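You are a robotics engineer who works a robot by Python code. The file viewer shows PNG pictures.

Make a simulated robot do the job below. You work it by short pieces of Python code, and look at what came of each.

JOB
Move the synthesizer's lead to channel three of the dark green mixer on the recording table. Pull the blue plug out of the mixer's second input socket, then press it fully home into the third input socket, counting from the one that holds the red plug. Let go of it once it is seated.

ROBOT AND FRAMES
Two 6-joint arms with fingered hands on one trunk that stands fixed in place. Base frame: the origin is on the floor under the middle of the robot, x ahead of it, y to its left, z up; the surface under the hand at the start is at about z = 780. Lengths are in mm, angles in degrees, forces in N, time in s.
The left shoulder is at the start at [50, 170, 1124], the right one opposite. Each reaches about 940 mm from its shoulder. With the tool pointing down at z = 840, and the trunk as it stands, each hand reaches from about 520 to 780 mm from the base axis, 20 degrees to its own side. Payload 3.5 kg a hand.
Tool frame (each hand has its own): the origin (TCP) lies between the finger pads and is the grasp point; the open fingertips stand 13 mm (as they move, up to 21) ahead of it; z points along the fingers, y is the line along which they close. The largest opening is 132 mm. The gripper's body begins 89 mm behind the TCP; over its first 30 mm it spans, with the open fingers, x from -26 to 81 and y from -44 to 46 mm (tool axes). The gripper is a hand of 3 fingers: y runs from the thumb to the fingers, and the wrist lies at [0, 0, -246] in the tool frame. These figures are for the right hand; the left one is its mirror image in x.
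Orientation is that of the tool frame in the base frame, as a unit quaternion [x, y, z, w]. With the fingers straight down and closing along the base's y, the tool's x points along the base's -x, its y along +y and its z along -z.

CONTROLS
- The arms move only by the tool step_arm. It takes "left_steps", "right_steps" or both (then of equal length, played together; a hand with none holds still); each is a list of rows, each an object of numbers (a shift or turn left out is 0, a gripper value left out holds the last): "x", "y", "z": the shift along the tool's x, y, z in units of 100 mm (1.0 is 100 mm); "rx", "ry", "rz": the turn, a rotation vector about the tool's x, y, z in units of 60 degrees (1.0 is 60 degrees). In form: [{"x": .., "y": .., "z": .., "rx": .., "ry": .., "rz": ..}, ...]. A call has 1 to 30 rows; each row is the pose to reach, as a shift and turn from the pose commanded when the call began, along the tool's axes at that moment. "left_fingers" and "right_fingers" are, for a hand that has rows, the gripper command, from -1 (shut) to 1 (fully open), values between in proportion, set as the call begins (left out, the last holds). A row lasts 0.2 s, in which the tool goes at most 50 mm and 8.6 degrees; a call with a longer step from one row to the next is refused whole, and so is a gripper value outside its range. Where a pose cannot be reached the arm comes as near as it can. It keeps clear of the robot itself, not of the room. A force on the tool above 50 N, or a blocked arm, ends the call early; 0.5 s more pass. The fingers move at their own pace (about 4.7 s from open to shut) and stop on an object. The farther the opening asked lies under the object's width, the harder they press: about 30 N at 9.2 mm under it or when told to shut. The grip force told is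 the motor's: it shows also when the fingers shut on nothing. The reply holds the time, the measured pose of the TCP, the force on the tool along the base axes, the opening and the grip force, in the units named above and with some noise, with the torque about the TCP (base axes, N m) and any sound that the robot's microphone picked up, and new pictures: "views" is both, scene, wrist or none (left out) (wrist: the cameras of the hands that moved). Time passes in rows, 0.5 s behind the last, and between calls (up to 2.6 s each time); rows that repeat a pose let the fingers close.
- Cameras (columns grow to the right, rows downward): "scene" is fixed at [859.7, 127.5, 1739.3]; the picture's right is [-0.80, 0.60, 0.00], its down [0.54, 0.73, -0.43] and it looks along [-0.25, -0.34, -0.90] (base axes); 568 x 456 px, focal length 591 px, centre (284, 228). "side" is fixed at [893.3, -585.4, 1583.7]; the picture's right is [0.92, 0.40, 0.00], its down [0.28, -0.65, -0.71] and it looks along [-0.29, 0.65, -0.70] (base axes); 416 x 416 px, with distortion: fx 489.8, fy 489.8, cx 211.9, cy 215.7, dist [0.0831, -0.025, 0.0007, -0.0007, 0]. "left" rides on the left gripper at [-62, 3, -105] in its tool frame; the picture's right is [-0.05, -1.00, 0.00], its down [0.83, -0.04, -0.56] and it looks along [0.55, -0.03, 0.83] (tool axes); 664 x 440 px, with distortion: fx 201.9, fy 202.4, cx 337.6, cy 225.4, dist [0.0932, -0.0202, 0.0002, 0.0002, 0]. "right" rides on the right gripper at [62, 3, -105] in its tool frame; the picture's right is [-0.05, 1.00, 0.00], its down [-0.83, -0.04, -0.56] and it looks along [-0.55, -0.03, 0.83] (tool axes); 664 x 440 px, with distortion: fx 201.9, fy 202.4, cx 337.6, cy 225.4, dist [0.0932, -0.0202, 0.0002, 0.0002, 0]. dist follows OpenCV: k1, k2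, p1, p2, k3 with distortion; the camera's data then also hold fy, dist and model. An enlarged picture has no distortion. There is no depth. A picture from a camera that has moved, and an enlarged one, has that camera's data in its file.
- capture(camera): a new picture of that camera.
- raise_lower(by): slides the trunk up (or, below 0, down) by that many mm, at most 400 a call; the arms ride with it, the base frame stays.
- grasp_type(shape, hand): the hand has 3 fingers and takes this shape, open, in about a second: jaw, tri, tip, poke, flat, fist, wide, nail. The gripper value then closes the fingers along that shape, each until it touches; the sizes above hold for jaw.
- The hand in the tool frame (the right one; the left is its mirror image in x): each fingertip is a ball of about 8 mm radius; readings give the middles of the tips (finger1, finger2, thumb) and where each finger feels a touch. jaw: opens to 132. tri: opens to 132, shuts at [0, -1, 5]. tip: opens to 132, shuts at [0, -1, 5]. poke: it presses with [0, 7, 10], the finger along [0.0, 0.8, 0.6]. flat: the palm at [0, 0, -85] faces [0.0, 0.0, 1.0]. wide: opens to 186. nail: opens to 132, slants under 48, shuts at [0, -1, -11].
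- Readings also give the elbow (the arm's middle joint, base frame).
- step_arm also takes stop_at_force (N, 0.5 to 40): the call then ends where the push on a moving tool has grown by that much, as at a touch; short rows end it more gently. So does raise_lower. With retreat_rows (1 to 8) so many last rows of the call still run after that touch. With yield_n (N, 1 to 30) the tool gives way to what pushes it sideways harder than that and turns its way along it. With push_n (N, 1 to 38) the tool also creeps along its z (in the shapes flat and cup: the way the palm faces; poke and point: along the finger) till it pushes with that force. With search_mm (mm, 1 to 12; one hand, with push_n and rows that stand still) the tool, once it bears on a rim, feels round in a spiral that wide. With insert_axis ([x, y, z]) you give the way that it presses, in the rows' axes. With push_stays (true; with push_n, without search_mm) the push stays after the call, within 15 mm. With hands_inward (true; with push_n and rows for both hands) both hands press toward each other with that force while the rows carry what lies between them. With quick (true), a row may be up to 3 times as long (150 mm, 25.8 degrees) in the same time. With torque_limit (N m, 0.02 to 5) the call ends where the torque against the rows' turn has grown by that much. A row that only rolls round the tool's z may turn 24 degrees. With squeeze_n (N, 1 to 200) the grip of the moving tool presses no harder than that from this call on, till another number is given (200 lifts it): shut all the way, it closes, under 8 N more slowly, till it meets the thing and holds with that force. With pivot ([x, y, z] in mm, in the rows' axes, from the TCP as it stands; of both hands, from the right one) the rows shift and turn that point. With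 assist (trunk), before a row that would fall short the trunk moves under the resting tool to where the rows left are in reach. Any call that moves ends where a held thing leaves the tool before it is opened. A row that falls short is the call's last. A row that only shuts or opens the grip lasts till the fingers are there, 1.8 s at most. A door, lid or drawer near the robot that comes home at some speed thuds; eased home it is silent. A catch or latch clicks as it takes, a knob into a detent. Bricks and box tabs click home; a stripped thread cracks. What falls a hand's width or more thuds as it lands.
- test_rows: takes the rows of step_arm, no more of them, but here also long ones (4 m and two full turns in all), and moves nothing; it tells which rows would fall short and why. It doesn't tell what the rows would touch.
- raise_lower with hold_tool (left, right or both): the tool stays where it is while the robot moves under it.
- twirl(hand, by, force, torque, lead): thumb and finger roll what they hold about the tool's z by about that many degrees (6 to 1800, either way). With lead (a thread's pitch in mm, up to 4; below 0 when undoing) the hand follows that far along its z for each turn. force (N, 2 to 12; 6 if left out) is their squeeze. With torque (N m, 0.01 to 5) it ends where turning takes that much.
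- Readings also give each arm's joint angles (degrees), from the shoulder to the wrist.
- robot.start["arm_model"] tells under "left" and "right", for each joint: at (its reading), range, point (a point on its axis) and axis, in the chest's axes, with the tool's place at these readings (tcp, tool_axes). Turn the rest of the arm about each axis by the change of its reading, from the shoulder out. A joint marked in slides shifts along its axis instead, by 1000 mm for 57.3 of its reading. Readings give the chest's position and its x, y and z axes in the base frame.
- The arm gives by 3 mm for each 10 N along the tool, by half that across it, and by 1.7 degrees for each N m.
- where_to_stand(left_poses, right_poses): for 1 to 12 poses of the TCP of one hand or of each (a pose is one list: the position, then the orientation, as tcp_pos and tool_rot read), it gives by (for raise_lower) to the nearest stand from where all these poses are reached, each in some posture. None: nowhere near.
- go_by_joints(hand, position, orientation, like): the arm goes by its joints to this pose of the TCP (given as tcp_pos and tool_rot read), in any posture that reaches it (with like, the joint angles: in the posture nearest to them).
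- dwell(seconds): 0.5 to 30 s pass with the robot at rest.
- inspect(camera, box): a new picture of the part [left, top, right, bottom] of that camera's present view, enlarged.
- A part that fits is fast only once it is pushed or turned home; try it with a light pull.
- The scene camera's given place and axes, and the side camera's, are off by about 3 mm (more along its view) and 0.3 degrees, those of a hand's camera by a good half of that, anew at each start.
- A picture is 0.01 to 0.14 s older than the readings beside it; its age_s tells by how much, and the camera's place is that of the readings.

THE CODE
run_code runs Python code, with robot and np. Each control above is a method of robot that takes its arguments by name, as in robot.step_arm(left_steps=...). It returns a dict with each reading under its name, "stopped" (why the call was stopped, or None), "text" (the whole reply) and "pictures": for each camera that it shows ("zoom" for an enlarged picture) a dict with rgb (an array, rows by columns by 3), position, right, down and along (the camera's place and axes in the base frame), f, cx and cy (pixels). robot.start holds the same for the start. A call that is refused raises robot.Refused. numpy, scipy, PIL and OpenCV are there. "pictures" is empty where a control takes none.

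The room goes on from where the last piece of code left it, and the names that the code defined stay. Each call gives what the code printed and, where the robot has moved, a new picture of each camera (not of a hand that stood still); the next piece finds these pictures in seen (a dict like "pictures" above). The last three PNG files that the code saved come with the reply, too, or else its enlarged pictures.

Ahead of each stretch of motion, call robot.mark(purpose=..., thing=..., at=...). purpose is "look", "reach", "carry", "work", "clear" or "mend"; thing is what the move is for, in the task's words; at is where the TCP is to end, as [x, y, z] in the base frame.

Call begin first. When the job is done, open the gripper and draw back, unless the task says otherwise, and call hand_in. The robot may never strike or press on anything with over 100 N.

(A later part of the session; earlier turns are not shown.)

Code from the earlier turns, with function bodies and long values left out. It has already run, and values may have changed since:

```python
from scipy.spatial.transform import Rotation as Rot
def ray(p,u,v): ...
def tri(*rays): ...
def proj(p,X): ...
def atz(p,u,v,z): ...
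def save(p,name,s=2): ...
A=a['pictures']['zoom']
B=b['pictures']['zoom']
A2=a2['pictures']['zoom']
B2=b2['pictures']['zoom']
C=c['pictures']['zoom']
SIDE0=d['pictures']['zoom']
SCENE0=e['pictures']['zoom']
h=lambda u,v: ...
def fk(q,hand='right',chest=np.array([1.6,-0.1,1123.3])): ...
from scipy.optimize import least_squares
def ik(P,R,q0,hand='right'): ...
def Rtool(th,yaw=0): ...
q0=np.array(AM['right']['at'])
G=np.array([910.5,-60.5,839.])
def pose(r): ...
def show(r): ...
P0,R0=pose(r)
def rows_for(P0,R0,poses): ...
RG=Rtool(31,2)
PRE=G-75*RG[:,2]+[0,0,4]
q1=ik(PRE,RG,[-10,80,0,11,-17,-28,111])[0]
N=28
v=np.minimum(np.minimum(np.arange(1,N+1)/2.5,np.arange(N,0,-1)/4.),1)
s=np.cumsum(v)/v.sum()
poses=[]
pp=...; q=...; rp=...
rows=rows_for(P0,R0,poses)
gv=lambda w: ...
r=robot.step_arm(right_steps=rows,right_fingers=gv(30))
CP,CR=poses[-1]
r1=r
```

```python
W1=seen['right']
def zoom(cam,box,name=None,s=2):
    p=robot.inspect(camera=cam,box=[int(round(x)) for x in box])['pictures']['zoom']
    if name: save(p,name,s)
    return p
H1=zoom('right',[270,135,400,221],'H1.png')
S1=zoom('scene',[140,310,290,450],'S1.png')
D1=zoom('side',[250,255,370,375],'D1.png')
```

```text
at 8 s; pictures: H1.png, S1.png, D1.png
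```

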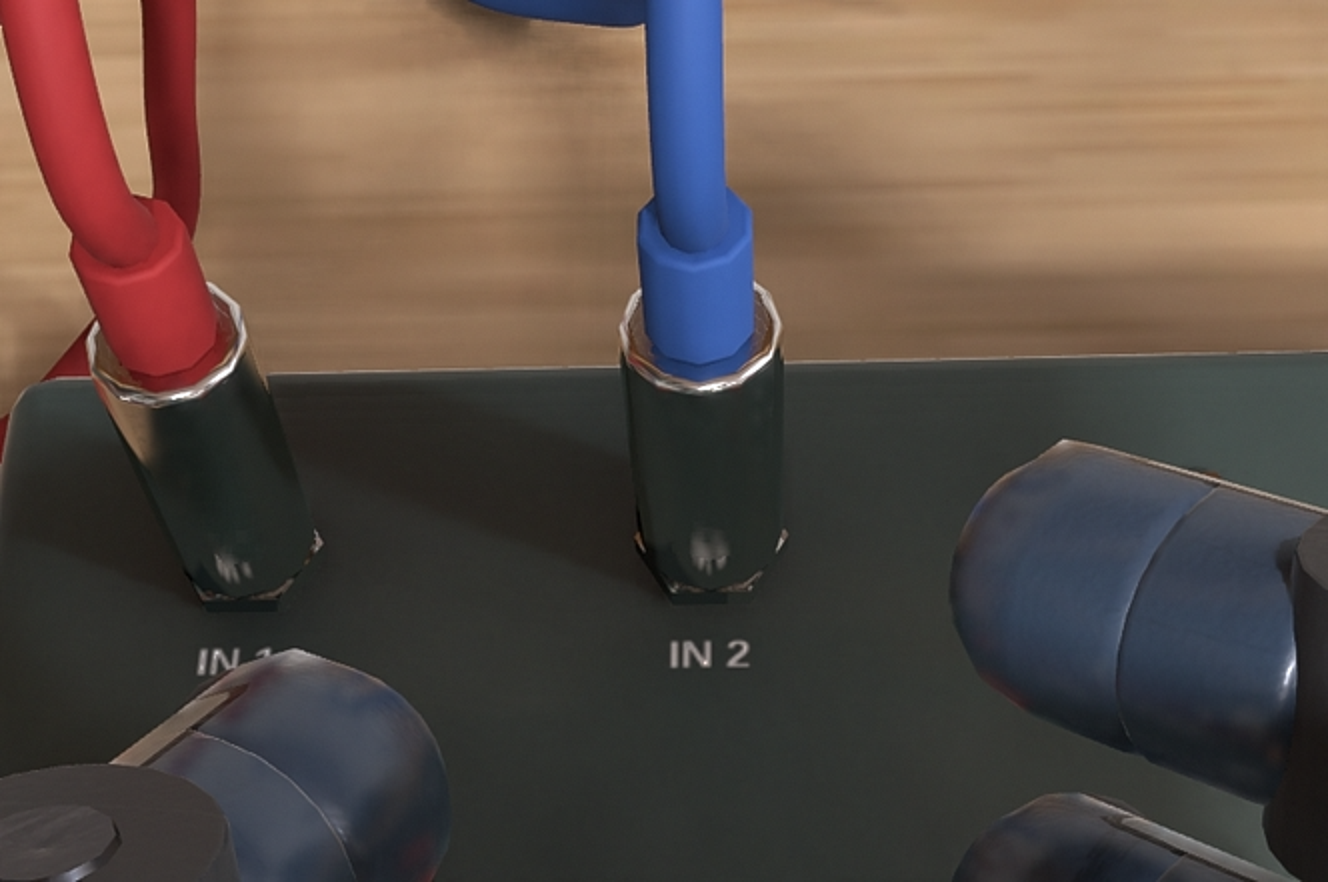

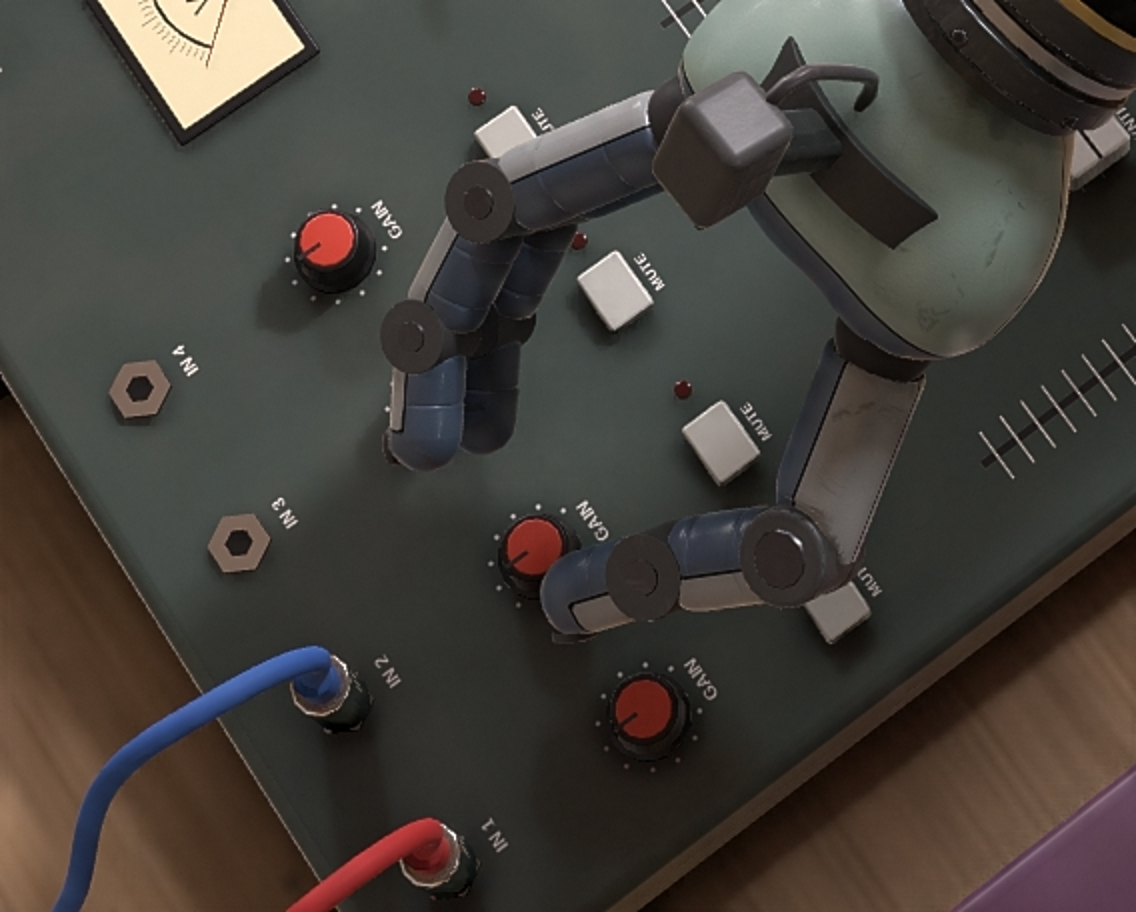

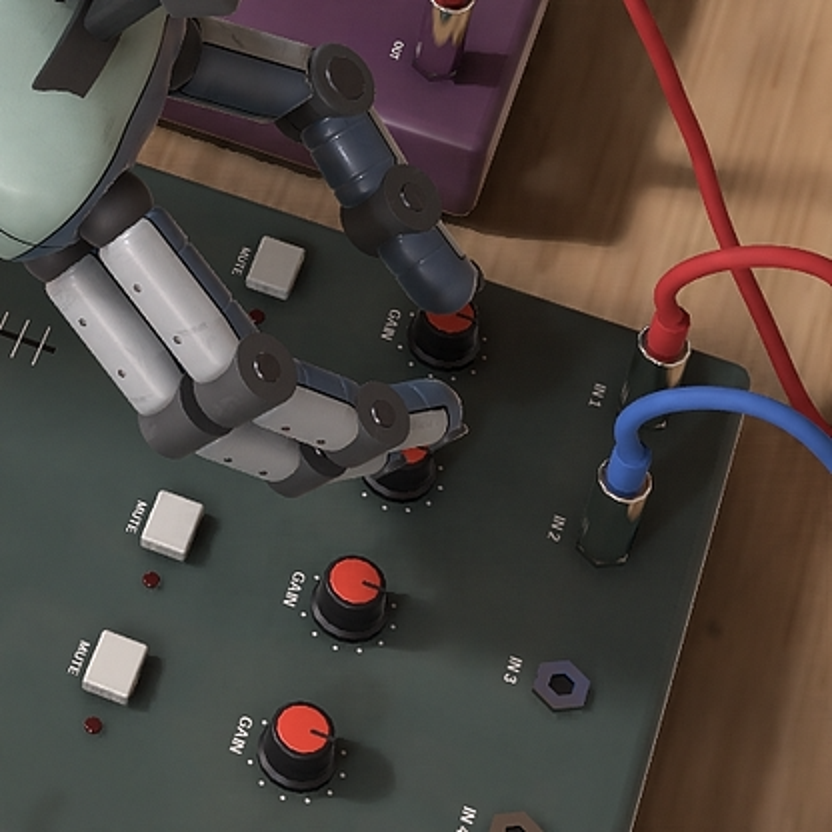

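```python
H2=zoom('right',[250,160,460,320],'H2.png')
H3=zoom('right',[480,130,664,350],'H3.png')
H4=zoom('right',[150,150,530,400],'H4.png')
d=robot.capture(camera='right');print(d['text'])
for p in (H1,H2,H3,H4,W1): print(p['position'],p['along']*100)
```

```text
taken
[787.7 -68.1 987.6] [ 42.72   4.05 -90.32]
[787.7 -68.1 987.6] [ 42.72   4.05 -90.32]
[787.7 -68.1 987.6] [ 42.72   4.05 -90.32]
[787.7 -68.1 987.6] [ 42.72   4.05 -90.32]
[787.7 -68.1 987.6] [ 42.72   4.05 -90.32]
at 8 s; pictures: H2.png, H3.png, H4.png
```

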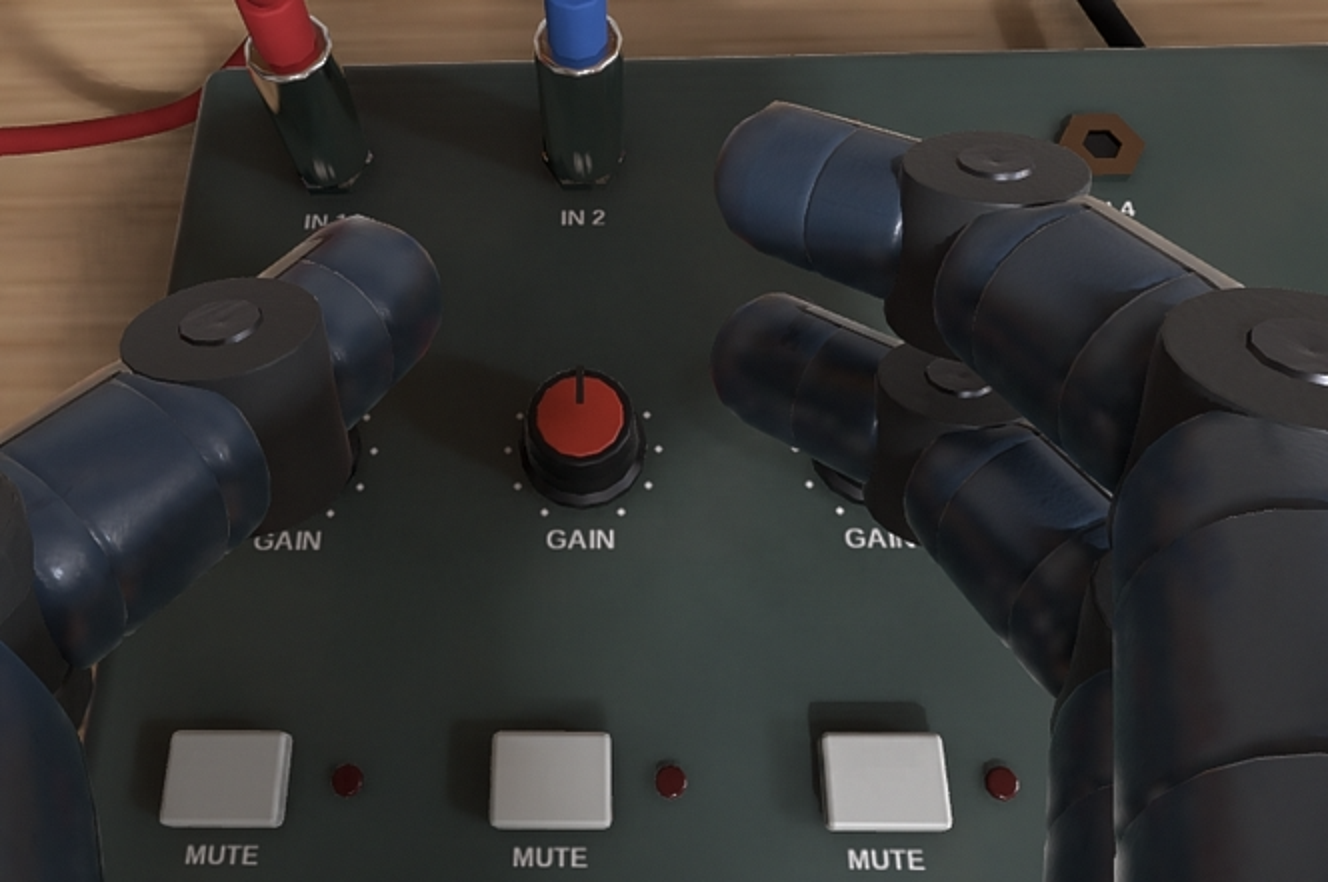

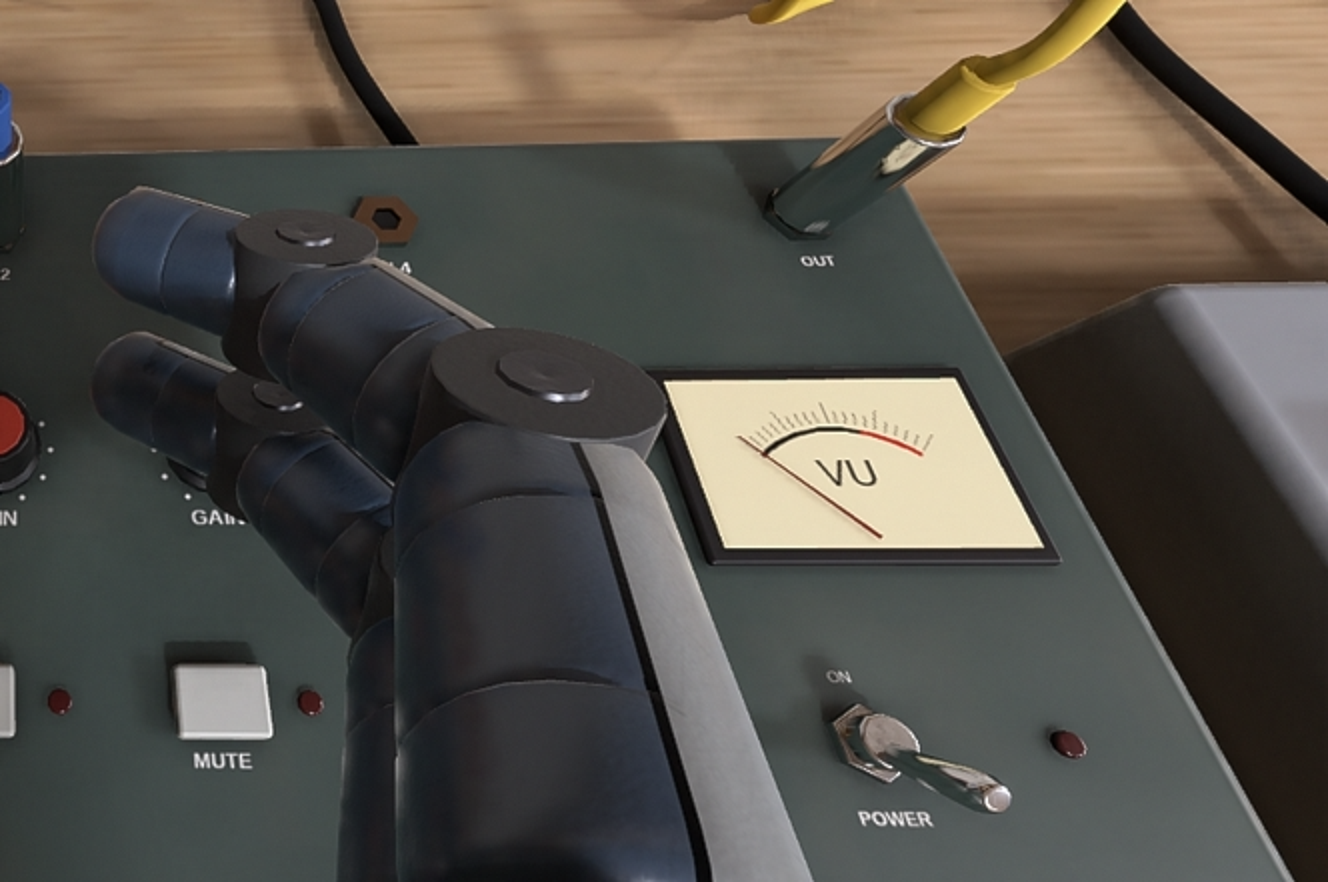

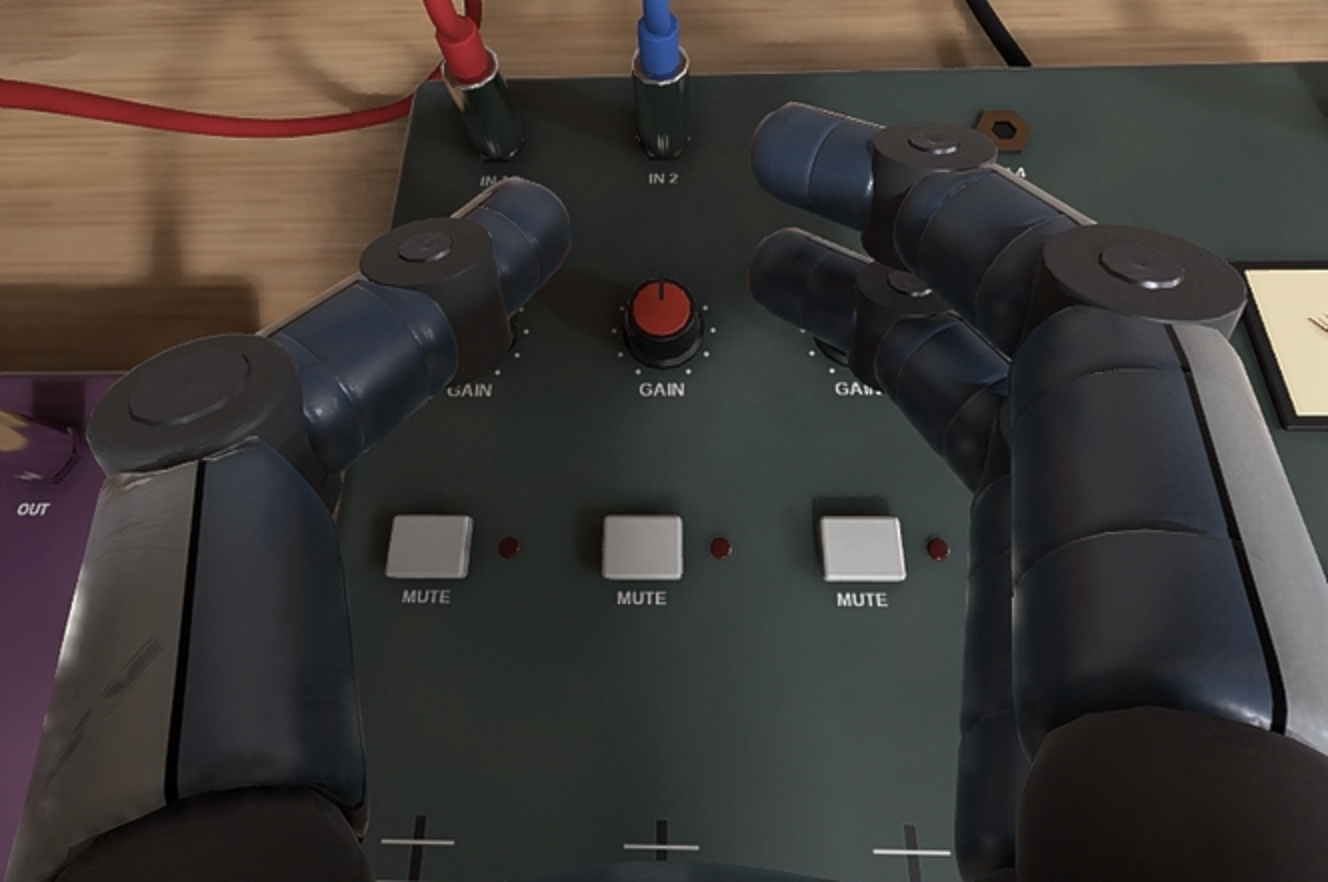

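```python
P1,R1=pose(r1)
cams={'scene':[A,A2,S1,SCENE0],'side':[B,B2,D1,SIDE0],'h0':[C],'h1':[H1,H2,H3,H4]}
obs={
'in4':[(A,354,205),(S1,140,388.5),(B,249,759),(C,480,514),(H2,1101.5,143.5)],
'in3':[(A2,366,173.5),(B2,312,701.5),(C,675,508)],
'knob2':[(A2,957,181),(B2,41,284),(H2,580,414)],
'knob3':[(A,720,204),(D1,355,581),(C,747,357)],
'knob4':[(S1,326,239),(D1,304,728),(C,536,365)],
'knob1':[(S1,643,710),(B2,117,61)],
'led1':[(H2,347,780),(SCENE0,679,675),(SIDE0,436,498)],
'led2':[(H2,671,781),(S1,683,389),(SCENE0,616,586),(SIDE0,414,552)],
'led3':[(H2,1002,783),(C,711,136),(D1,151,580),(SCENE0,555,499)],
'led4':[(C,495,145),(S1,477,96.5),(SIDE0,367,671)],
'ledp':[(H3,1068,744),(C,106,138),(SCENE0,405.5,262),(SIDE0,307.5,789)],
'vu1':[(H3,957,377),(C,38,397),(SCENE0,256,331)],
'vu2':[(H3,1044,548),(C,46,272),(SCENE0,326,285)],
'vu3':[(H3,724,548),(C,309,262),(SCENE0,397,388),(S1,305,48),(SIDE0,394,740)],
'vu4':[(H3,663,380),(C,296,386),(SCENE0,327,436),(S1,184,133),(SIDE0,450,762)],
'ring2':[(A2,528,458),(B2,420,350),(H1,701,330)],
'ring1':[(A2,747,802),(B2,488,117),(H1,167,341)],
'base2':[(H1,712,541),(A2,574,494),(B2,385,456)],
'base1':[(H1,249,551),(A2,787,824)],
'rel2':[(H1,695,225),(B2,432,303)],
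'tog':[(H3,996,797),(C,286,146),(SCENE0,456,296)],
'f1pip':[(S1,478,201),(D1,266,365),(H4,1143,264)],
'f1dip':[(S1,411,339),(D1,382,411),(H2,996,159)],
'tpip':[(S1,777,555),(D1,344,74),(H4,183,391)],
'tdip':[(S1,640,576),(D1,409,194),(H2,218,320)],
}
known=[(H2,783,180,P1+R1@np.array(r1['right_fingertips'][0])),(H2,772,360,P1+R1@np.array(r1['right_fingertips'][1])),(H2,366,300,P1+R1@np.array(r1['right_fingertips'][2]))]
def which(p):
    for k,l in cams.items():
        if any(p is q for q in l): return k
def adj(p,x):
    M=np.c_[p['right'],p['down'],p['along']];M2=M@Rot.from_rotvec(np.radians(x[3:6])).as_matrix()
    q=dict(p);q['position']=p['position']+M@x[:3];q['right'],q['down'],q['along']=M2.T;return q
def bundle():
    names=list(obs);hs=[k for k in cams if k[0]=='h'];nc=6*(3+len(hs))
    X0=np.array([tri(*[ray(p,u/2,v/2) for p,u,v in obs[n]])[0] for n in names])
    def off(x,k):
        if k=='scene':return x[0:6]
        if k=='side':return x[6:12]
        i=hs.index(k);return x[12:18]+x[18+6*i:24+6*i]
    sig=np.r_[[3,3,5,.3,.3,.3]*2,[1.7,1.7,2.5,.17,.17,.17],[.25,.25,.25,.08,.08,.08]*len(hs)]
    def f(x):
        res=list(x[:nc]/sig)
        for i,n in enumerate(names):
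            X=x[nc+3*i:nc+3*i+3]
            for p,u,v in obs[n]:
                q=adj(p,off(x,which(p)));dep=(X-q['position'])@q['along']
                res+=list((proj(q,X)-[u/2,v/2])*dep/q['f']/0.3)
        for p,u,v,X in known:
            q=adj(p,off(x,which(p)));dep=(X-q['position'])@q['along']
            res+=list((proj(q,X)-[u/2,v/2])*dep/q['f']/0.8)
        return np.array(res)
    s=least_squares(f,np.r_[np.zeros(nc),X0.ravel()],loss='soft_l1')
    cov=np.linalg.inv(s.jac.T@s.jac);sd=np.sqrt(np.diag(cov))
    print('rms',np.sqrt(np.mean(s.fun**2)));print(s.x[:nc].reshape(-1,6));print(s.fun[-2*len(known):])
    PT={n:s.x[nc+3*i:nc+3*i+3] for i,n in enumerate(names)}
    for i,n in enumerate(names): print(n,PT[n],sd[nc+3*i:nc+3*i+3],R1.T@(PT[n]-P1) if 'ip' in n else '')
    return PT,{'scene':s.x[:6],'side':s.x[6:12],'right':s.x[12:18]}
PT,OFF=bundle()
```

```text
rms 0.5835869545975474
[[ 3.49 -4.14  5.31  0.04 -0.02  0.13]
 [ 1.24 -1.42 -4.38  0.17 -0.03  0.19]
 [ 0.43 -2.12  0.35 -0.08 -0.1   0.06]
 [-0.01  0.02  0.02 -0.01 -0.02  0.06]
 [ 0.02 -0.05 -0.01 -0.    0.   -0.04]]
[ 0.11 -1.16  0.64 -0.78 -0.15  0.61]
in4 [ 905.96 -150.99  826.12] [1.1  0.43 1.7 ] 
in3 [ 906.03 -107.    826.35] [1.12 0.46 1.76] 
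knob2 [851.92 -62.79 838.81] [1.05 0.45 1.75] 
knob3 [ 851.71 -107.22  838.87] [1.04 0.45 1.73] 
knob4 [ 851.77 -150.98  838.55] [1.02 0.43 1.7 ] 
knob1 [851.93 -18.55 838.44] [1.09 0.58 1.84] 
led1 [803.85 -30.57 826.14] [1.01 0.53 1.87] 
led2 [803.75 -74.64 825.73] [0.98 0.44 1.81] 
led3 [ 803.63 -118.83  825.16] [0.97 0.42 1.71] 
led4 [ 803.64 -162.8   825.01] [0.98 0.45 1.7 ] 
ledp [ 797.55 -242.94  825.02] [0.98 0.51 1.66] 
vu1 [ 864.95 -254.11  826.76] [1.06 0.51 1.67] 
vu2 [ 830.51 -253.96  826.41] [1.02 0.5  1.66] 
vu3 [ 830.82 -197.89  826.14] [1.   0.46 1.67] 
vu4 [ 864.9  -197.45  826.63] [1.04 0.45 1.68] 
ring2 [906.25 -62.92 854.52] [1.13 0.47 1.67] 
ring1 [906.39 -18.53 854.5 ] [1.15 0.55 1.7 ] 
base2 [905.98 -62.68 825.71] [1.14 0.47 1.75] 
base1 [905.89 -18.58 825.57] [1.17 0.55 1.8 ] 
rel2 [905.95 -62.95 866.55] [1.14 0.51 1.67] 
tog [ 789.59 -210.91  842.06] [0.96 0.47 1.63] 
f1pip [ 821.48 -112.89  921.36] [0.98 0.46 1.57] [ 20.32  48.33 -43.55]
f1dip [ 848.77 -101.86  903.78] [1.02 0.44 1.59] [ 19.58  38.2  -10.81]
tpip [812.22 -15.16 914.41] [1.04 0.6  1.68] [ 11.64 -49.69 -45.16]
tdip [837.07 -31.97 897.81] [1.05 0.54 1.66] [  9.89 -32.09 -15.8 ]
at 8 s; pictures: none, as the robot has not moved
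```

```python
sd0=adj(robot.start['pictures']['side'],OFF['side'])
for n,u,v,y in [('box top',192,240,143),('box bot',192,338,143),('flange l',232,205,152),('flange r',434,200,152),('ring l',233,125,152),('ball l',228,50,152),('palm l',222,390,125)]:
    o,d=ray(sd0,190+u/5.547,v/5.547);X=o+d*(y-o[1])/d[1];print(n,X-[638.4,152.2,1073.2])
S2=np.array([906.1,-62.8]);S3=np.array([906.05,-106.95]);ZS=824.6
def hand_spheres(w):
    k=(w-28.4)/2;out=[]
    def chain(pts,rs,tag):
        for i in range(len(pts)-1):
            for t in np.linspace(0,1,7):
                out.append((np.array(pts[i])*(1-t)+np.array(pts[i+1])*t,rs[i]*(1-t)+rs[i+1]*t,tag))
    for x in (12,-12): chain([(x,22.8+k,6),(x,38.2+.9*k,-10.8),(x,48.3+.5*k,-43.5),(x,33,-88)],[8,9,10,11],'f%d'%x)
    chain([(0,-23.3-k,4),(0,-32.1-.9*k,-15.8),(0,-49.7-.5*k,-45.2),(0,-33,-88)],[8.5,10,12,12],'th')
    for z in np.linspace(-100,-135,5):
        for y in np.linspace(-30,30,7): out.append((np.array([-13,y,z]),15,'palm'))
    for z in np.linspace(-118,-155,5):
        for y in (-10,0,10): out.append((np.array([-38,y,z]),2,'box'))
    for z in np.linspace(-165,-246,6): out.append((np.array([0,0,z]),42,'wrist'))
    return out
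cyl=[((851.8,y),9,838.8,'knob') for y in (-18.5,-62.8,-107,-151)]+[((803.7,y),10.5,832,'mute') for y in (-15,-59,-103,-147)]+[((791,-211),5,843,'toggle'),((906.2,-18.5),6.7,854.5,'red'),((906.2,-18.5),5,885,'redc'),((925,-18),4,890,'redc2'),((906,-245),7,885,'yel')]+[((692,y),11,838,'fader') for y in (-18.5,-62.8,-107,-151)]+[((718,-226),12,838,'master')]
def clear(P,R,w):
    best={}
    for c,rad,tag in hand_spheres(w):
        X=P+R@c
        for xy,rr,top,n in cyl:
            dd=np.hypot(max(np.hypot(*(X[:2]-xy))-rr,0),max(X[2]-top,0))-rad
            if dd<best.get(n,(99,))[0]: best[n]=(round(float(dd),1),tag)
    return sorted(best.items(),key=lambda kv:kv[1])[:2]
def gpose(S,th,yaw,hl):
    R=Rtool(th,yaw);c=np.r_[S,ZS+hl+12*np.cos(np.radians(th))];return c-5*R[:,2],R
for th in (15,18,21):
    for yaw in (10,15,20,25,30,35):
        o=[]
        for S in (S2,S3):
            P,R=gpose(S,th,yaw,10.5);o.append((clear(P,R,28),ik(P,R,[-5,72,0,14,60,-20,30])[0][[3,4,5]].round(1).tolist()))
        print(th,yaw,o)
```

```text
box top [-39.41  -9.2  141.05]
box bot [-38.87  -9.2  110.09]
flange l [-30.36  -0.2  149.55]
flange r [ 32.14  -0.2  162.17]
ring l [-30.74  -0.2  173.24]
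ball l [-32.91  -0.2  194.22]
palm l [-21.46 -27.2  105.39]
15 10 [([('knob', (1.1, 'f-12')), ('red', (7.0, 'th'))], [13.4, 135.2, -5.5]), ([('knob', (1.1, 'f-12')), ('mute', (14.3, 'palm'))], [13.3, 116.3, -8.7])]
15 15 [([('knob', (3.5, 'f-12')), ('red', (8.1, 'th'))], [13.6, 108.6, -11.1]), ([('knob', (3.6, 'f-12')), ('mute', (11.3, 'box'))], [13.5, 102.9, -14.9])]
15 20 [([('knob', (6.6, 'f-12')), ('red', (9.4, 'th'))], [13.9, 99.6, -17.4]), ([('knob', (6.7, 'f-12')), ('mute', (11.0, 'box'))], [13.9, 96.7, -21.2])]
15 25 [([('knob', (9.2, 'f-12')), ('red', (10.9, 'th'))], [14.3, 94.7, -23.8]), ([('knob', (10.4, 'f-12')), ('mute', (11.1, 'box'))], [14.4, 92.9, -27.6])]
15 30 [([('knob', (7.6, 'f-12')), ('mute', (7.9, 'box'))], [14.8, 91.4, -30.1]), ([('knob', (8.6, 'th')), ('mute', (12.4, 'box'))], [15.0, 90.0, -33.8])]
15 35 [([('knob', (6.8, 'th')), ('mute', (7.8, 'box'))], [15.5, 88.9, -36.3]), ([('toggle', (5.4, 'box')), ('knob', (6.8, 'th'))], [15.7, 87.7, -40.0])]
18 10 [([('knob', (3.8, 'f-12')), ('red', (7.0, 'th'))], [13.4, 86.2, -3.8]), ([('knob', (3.8, 'f-12')), ('mute', (19.2, 'box'))], [13.2, 87.8, -7.6])]
18 15 [([('knob', (6.4, 'f-12')), ('red', (8.1, 'th'))], [13.6, 86.8, -10.4]), ([('knob', (6.4, 'f-12')), ('mute', (16.7, 'box'))], [13.5, 86.8, -14.2])]
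18 20 [([('knob', (9.1, 'f-12')), ('red', (9.4, 'th'))], [13.8, 85.9, -16.9]), ([('knob', (9.2, 'f-12')), ('mute', (16.5, 'box'))], [13.8, 85.5, -20.7])]
18 25 [([('red', (10.9, 'th')), ('knob', (12.1, 'th'))], [14.3, 84.8, -23.3]), ([('knob', (12.0, 'th')), ('mute', (16.6, 'box'))], [14.3, 84.3, -27.1])]
18 30 [([('knob', (10.2, 'th')), ('red', (12.5, 'th'))], [14.8, 83.6, -29.6]), ([('knob', (10.2, 'th')), ('mute', (17.5, 'box'))], [14.9, 83.1, -33.3])]
18 35 [([('knob', (8.2, 'th')), ('red', (14.3, 'th'))], [15.4, 82.4, -35.9]), ([('knob', (8.2, 'th')), ('toggle', (11.1, 'box'))], [15.6, 81.9, -39.5])]
21 10 [([('knob', (6.5, 'f-12')), ('red', (7.0, 'th'))], [13.5, 40.0, -5.7]), ([('knob', (6.5, 'f-12')), ('mute', (24.5, 'box'))], [13.3, 59.3, -8.7])]
21 15 [([('red', (8.1, 'th')), ('knob', (8.8, 'f-12'))], [13.6, 65.0, -11.1]), ([('knob', (8.8, 'f-12')), ('mute', (22.6, 'box'))], [13.5, 70.4, -14.7])]
21 20 [([('red', (9.4, 'th')), ('redc', (11.1, 'th'))], [13.9, 72.1, -17.3]), ([('knob', (11.8, 'th')), ('mute', (22.3, 'box'))], [13.9, 74.2, -20.9])]
21 25 [([('red', (10.9, 'th')), ('redc', (12.6, 'th'))], [14.3, 74.7, -23.5]), ([('knob', (13.2, 'th')), ('mute', (22.4, 'box'))], [14.3, 75.6, -27.1])]
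21 30 [([('knob', (11.5, 'th')), ('red', (12.5, 'th'))], [14.8, 75.7, -29.7]), ([('knob', (11.5, 'th')), ('mute', (23.1, 'box'))], [14.9, 76.0, -33.3])]
21 35 [([('knob', (9.6, 'th')), ('red', (14.3, 'th'))], [15.4, 75.9, -35.8]), ([('knob', (9.6, 'th')), ('toggle', (17.9, 'box'))], [15.6, 75.9, -39.3])]
at 8 s; pictures: none, as the robot has not moved
```

```python
from scipy.spatial.transform import Slerp
GP,GR=gpose(S2,14,23,10.5);print(GP)
T=GP+[0,0,3.5]
def ease(N,a=2.,b=3.):
    v=np.minimum(np.minimum(np.arange(1,N+1)/a,np.arange(N,0,-1)/b),1);return np.cumsum(v)/v.sum()
sl=Slerp([0,1],Rot.from_matrix([CR,GR]))
poses=[]
for t in ease(13,2,4):
    c=T-38*GR[:,2]+[0,0,3];u=min(t/0.9,1)
    poses.append(((1-t)**2*CP+2*t*(1-t)*c+t*t*T,sl(u).as_matrix()))
cyl.append(((906.1,-62.8),6.7,885,'blue'))
mc=99
for P,R in poses:
    c=clear(P,R,28.4);mc=min(mc,c[0][1][0]);print(P,c)
cyl.pop()
rows=rows_for(CP,CR,poses);t=robot.test_rows(right_steps=rows)['text'];print(t)
if 'every row is in reach' in t and mc>4:
    robot.mark(purpose='reach',thing='blue plug',at=GP.tolist())
    r=robot.step_arm(right_steps=rows,stop_at_force=6);show(r);r2=r
    CP,CR=poses[-1]
    K1=zoom('right',[260,130,430,250],'K1.png')
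    K2=zoom('scene',[145,375,220,450],'K2.png')
    K3=zoom('side',[300,290,370,360],'K3.png')
```

```text
[901.63 -64.7  847.95]
[848.23 -64.17 880.01] [('knob', (22.0, 'f-12')), ('blue', (36.6, 'f12'))]
[852.33 -66.63 876.83] [('knob', (18.0, 'f-12')), ('blue', (33.4, 'f12'))]
[856.64 -68.59 873.75] [('knob', (15.0, 'f-12')), ('blue', (30.3, 'f12'))]
[861.16 -70.04 870.77] [('knob', (12.6, 'f-12')), ('blue', (27.0, 'f12'))]
[865.89 -70.98 867.88] [('knob', (10.8, 'f-12')), ('blue', (23.7, 'f12'))]
[870.82 -71.41 865.09] [('knob', (10.1, 'f-12')), ('blue', (20.2, 'f12'))]
[875.96 -71.33 862.4 ] [('knob', (10.4, 'f-12')), ('blue', (16.8, 'f12'))]
[881.3  -70.75 859.8 ] [('knob', (11.2, 'f-12')), ('blue', (13.5, 'f12'))]
[886.85 -69.66 857.29] [('blue', (10.7, 'f12')), ('knob', (12.5, 'f-12'))]
[892.61 -68.05 854.89] [('blue', (8.6, 'f12')), ('knob', (12.1, 'f-12'))]
[897.06 -66.52 853.14] [('blue', (8.0, 'f12')), ('knob', (11.4, 'f-12'))]
[900.1  -65.33 852.01] [('blue', (8.2, 'f12')), ('knob', (11.2, 'f-12'))]
[901.63 -64.7  851.45] [('blue', (8.1, 'th')), ('red', (10.1, 'th'))]
every row is in reach
right fingertips at the last pose, as now bent (base frame): [[918.0, -84.0, 863.0], [913.0, -86.0, 839.0], [895.0, -42.0, 851.0]]
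clock: 10.9
right_tcp_pos: [900.3, -66.8, 851.9]
right_tool_rot: [0.773, 0.156, 0.603, -0.122]
right_contact_force: [-0.7, 0.1, -0.7]
right_wrist_torque: [-0.03, 0.0, -0.04]
right_width: 28.4
right_finger_force: 0.0
right_shape: tip
right_fingertips: [[11.9, 22.6, 6.0], [-11.7, 23.0, 6.8], [-0.6, -23.3, 3.9]]
right_joint angles: [-1.1, 71.4, 0.0, 14.0, 99.3, -21.1, -15.4]
right joints allow a turn about the tool's z of: [190.0, -150.0]
chest position: [1.8, 0.1, 1123.3] 
stopped: None
at 11 s; pictures: scene, right, side, K1.png, K2.png, K3.png
```

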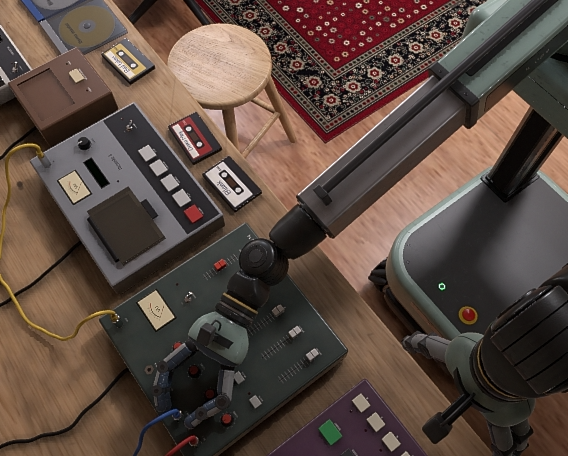

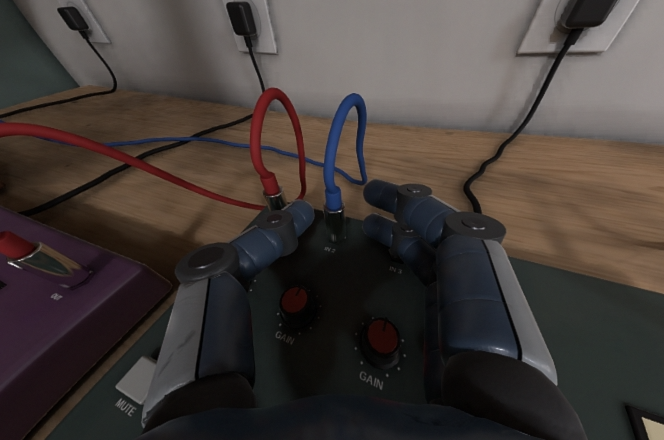

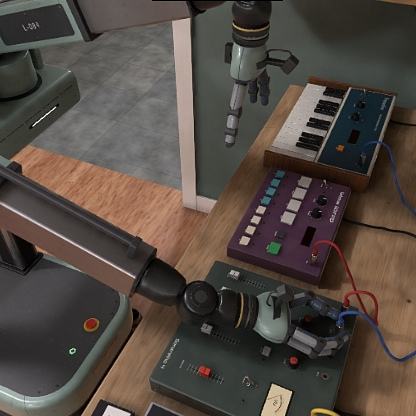

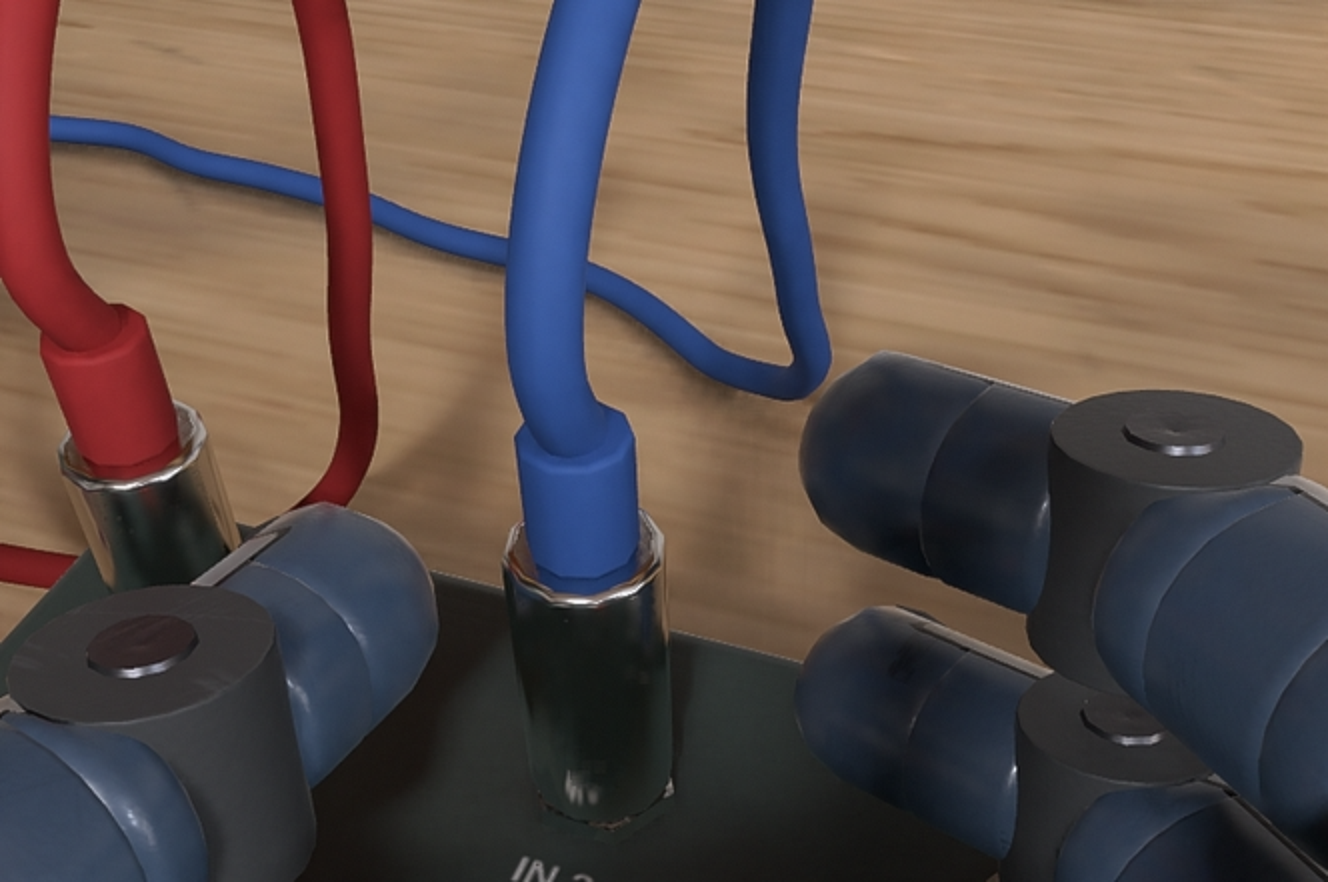

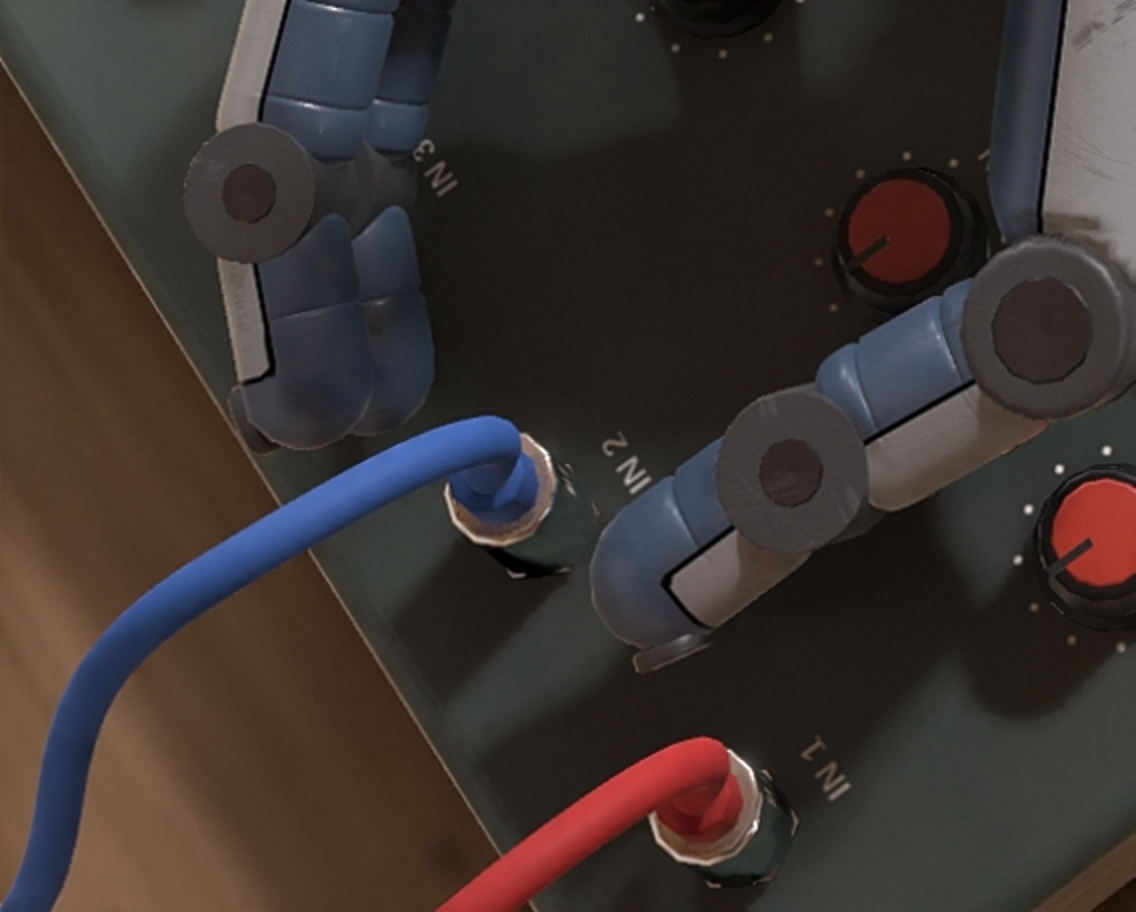

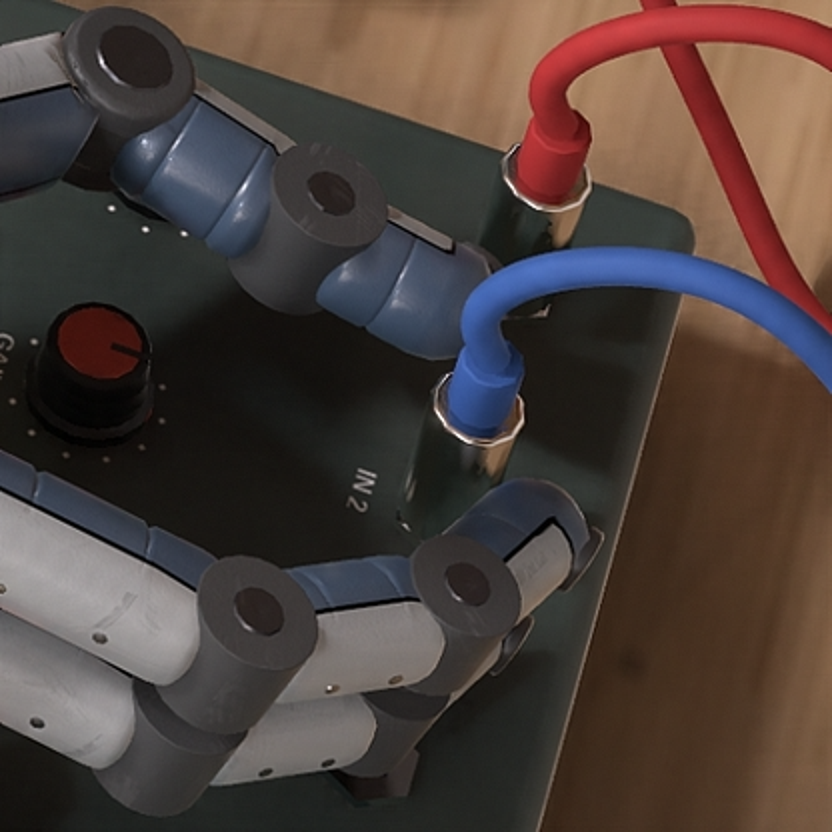

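```python
P2,R2=pose(r2)
cams['h2']=[K1];cams['scene'].append(K2);cams['side'].append(K3)
obs['ring2'].append((K1,584,551));obs['ring1'].append((K1,133,445));obs['rel2'].append((K1,575,436));obs['base2'].append((K1,603,775))
obs['F1dip_b']=[(K1,1174,432),(K2,249,192),(K3,466,583)]
obs['Tdip_b']=[(K1,141,643),(K2,791,471),(K3,330,192)]
obs['Tpip_b']=[(K2,1042,329),(K3,133,57)]
PT,OFF=bundle()
for n in ('F1dip_b','Tdip_b','Tpip_b','ring2','base2','rel2'): print(n,R2.T@(PT[n]-P2))
for t in r2['right_fingertips']:
    X=P2+R2@np.array(t);print(X,2*proj(adj(K2,OFF['scene']),X),2*proj(adj(K3,OFF['side']),X),2*proj(adj(K1,OFF['right']),X))
print(Rot.from_matrix(R2@GR.T).as_rotvec(degrees=True))
```

```text
rms 0.5571492450981173
[[ 3.07 -3.82  6.25  0.03 -0.01  0.1 ]
 [ 1.59 -1.2  -3.38  0.14 -0.04  0.17]
 [ 0.75 -2.21  1.01 -0.08 -0.12  0.05]
 [-0.02  0.02  0.03 -0.01 -0.03  0.05]
 [-0.09  0.07 -0.   -0.04 -0.02 -0.05]
 [ 0.14 -0.14 -0.01  0.03  0.03  0.01]]
[ 0.13 -1.45  0.66 -0.95 -0.44  0.39]
in4 [ 906.08 -150.95  825.48] [0.79 0.42 1.17] 
in3 [ 906.13 -107.    825.71] [0.79 0.46 1.24] 
knob2 [852.03 -62.83 838.17] [0.73 0.46 1.24] 
knob3 [ 851.84 -107.23  838.24] [0.74 0.46 1.21] 
knob4 [ 851.91 -150.96  837.93] [0.76 0.43 1.19] 
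knob1 [852.02 -18.61 837.76] [0.76 0.57 1.32] 
led1 [803.97 -30.64 825.46] [0.72 0.52 1.35] 
led2 [803.88 -74.7  825.08] [0.71 0.45 1.29] 
led3 [ 803.78 -118.86  824.57] [0.72 0.43 1.19] 
led4 [ 803.81 -162.79  824.4 ] [0.75 0.45 1.2 ] 
ledp [ 797.76 -242.88  824.41] [0.8  0.48 1.18] 
vu1 [ 865.15 -254.04  826.1 ] [0.86 0.48 1.18] 
vu2 [ 830.72 -253.9   825.77] [0.83 0.47 1.18] 
vu3 [ 831.   -197.85  825.53] [0.78 0.45 1.17] 
vu4 [ 865.05 -197.4   826.01] [0.79 0.43 1.17] 
ring2 [906.31 -62.9  853.86] [0.77 0.47 1.12] 
ring1 [906.43 -18.55 853.79] [0.77 0.54 1.14] 
base2 [906.07 -62.73 825.02] [0.79 0.46 1.17] 
base1 [905.95 -18.61 824.94] [0.82 0.54 1.29] 
rel2 [906.02 -62.99 865.9 ] [0.78 0.49 1.12] 
tog [ 789.8  -210.88  841.47] [0.76 0.45 1.15] 
f1pip [ 821.64 -112.93  920.78] [0.69 0.46 1.15] [ 19.91  48.38 -43.12]
f1dip [ 848.91 -101.91  903.19] [0.71 0.46 1.14] [ 19.14  38.24 -10.39]
tpip [812.35 -15.26 913.74] [0.72 0.58 1.24] [ 11.13 -49.59 -44.72]
tdip [837.21 -32.06 897.19] [0.72 0.53 1.21] [  9.42 -31.99 -15.36]
F1dip_b [ 910.88 -104.88  872.78] [0.78 0.45 1.1 ] [25.   43.26 58.28]
Tdip_b [877.49 -42.15 864.08] [0.74 0.52 1.14] [  1.64 -20.63  35.94]
Tpip_b [844.96 -36.38 872.4 ] [0.72 0.52 1.24] [ -7.89 -27.49   3.95]
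F1dip_b [19.05 39.19 -9.96]
Tdip_b [  9.01 -31.58 -14.07]
Tpip_b [ 10.33 -49.52 -43.  ]
ring2 [ 3.61 -1.26  6.36]
base2 [-24.39  -1.5   13.23]
rel2 [15.22 -1.3   3.14]
[917.11 -84.25 861.97] [313.65 385.12] [529.51 521.43] [885.72 441.5 ]
[912.68 -86.54 838.89] [370.95 376.02] [465.57 610.67] [876.11 687.02]
[894.61 -43.91 850.38] [675.59 565.46] [425.46 293.22] [324.47 620.51]
[-0.01  0.08 -0.16]
at 11 s; pictures: none, as the robot has not moved
```

```python
def go(poses,**kw):
    global CP,CR
    r=robot.step_arm(right_steps=rows_for(CP,CR,poses),**kw);show(r)
    if not r['stopped']: CP,CR=np.array(poses[-1][0],float),poses[-1][1]
    return r
fw=np.array([np.cos(np.radians(23)),np.sin(np.radians(23)),0]);ty=GR[:,1]
CP=P2.copy()
T=CP+1.5*fw-1.3*ty+[0,0,-4.2]
robot.mark(purpose='reach',thing='blue plug',at=T.tolist())
r=go([((CP+T)/2,CR),(T,CR)],right_fingers=gv(22));print(T)
if np.linalg.norm(pose(r)[0]-T)<1.2 and np.linalg.norm(r['right_contact_force'])<3:
    r=go([(T,CR)]*3,right_fingers=-1,squeeze_n=28)
r3=r
def look(tag):
    return zoom('right',[260,160,430,280],tag+'1.png'),zoom('scene',[140,370,215,445],tag+'2.png'),zoom('side',[300,290,380,370],tag+'3.png')
L1,L2,L3=look('L')
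```

```text
clock: 11.7
right_tcp_pos: [903.2, -66.3, 847.9]
right_tool_rot: [0.773, 0.156, 0.603, -0.122]
right_contact_force: [-0.3, 0.7, -0.3]
right_wrist_torque: [0.0, -0.01, 0.03]
right_width: 22.5
right_finger_force: 0.1
right_shape: tip
right_fingertips: [[12.1, 18.9, 4.7], [-11.8, 19.2, 4.8], [-0.3, -20.2, 3.3]]
right_joint angles: [-1.2, 71.1, 0.0, 14.2, 100.1, -21.0, -16.3]
right joints allow a turn about the tool's z of: [190.0, -150.0]
chest position: [1.8, 0.1, 1123.3] 
stopped: None
[901.17 -65.02 847.7 ]
at 12 s; pictures: scene, right, side, L1.png, L2.png, L3.png
```

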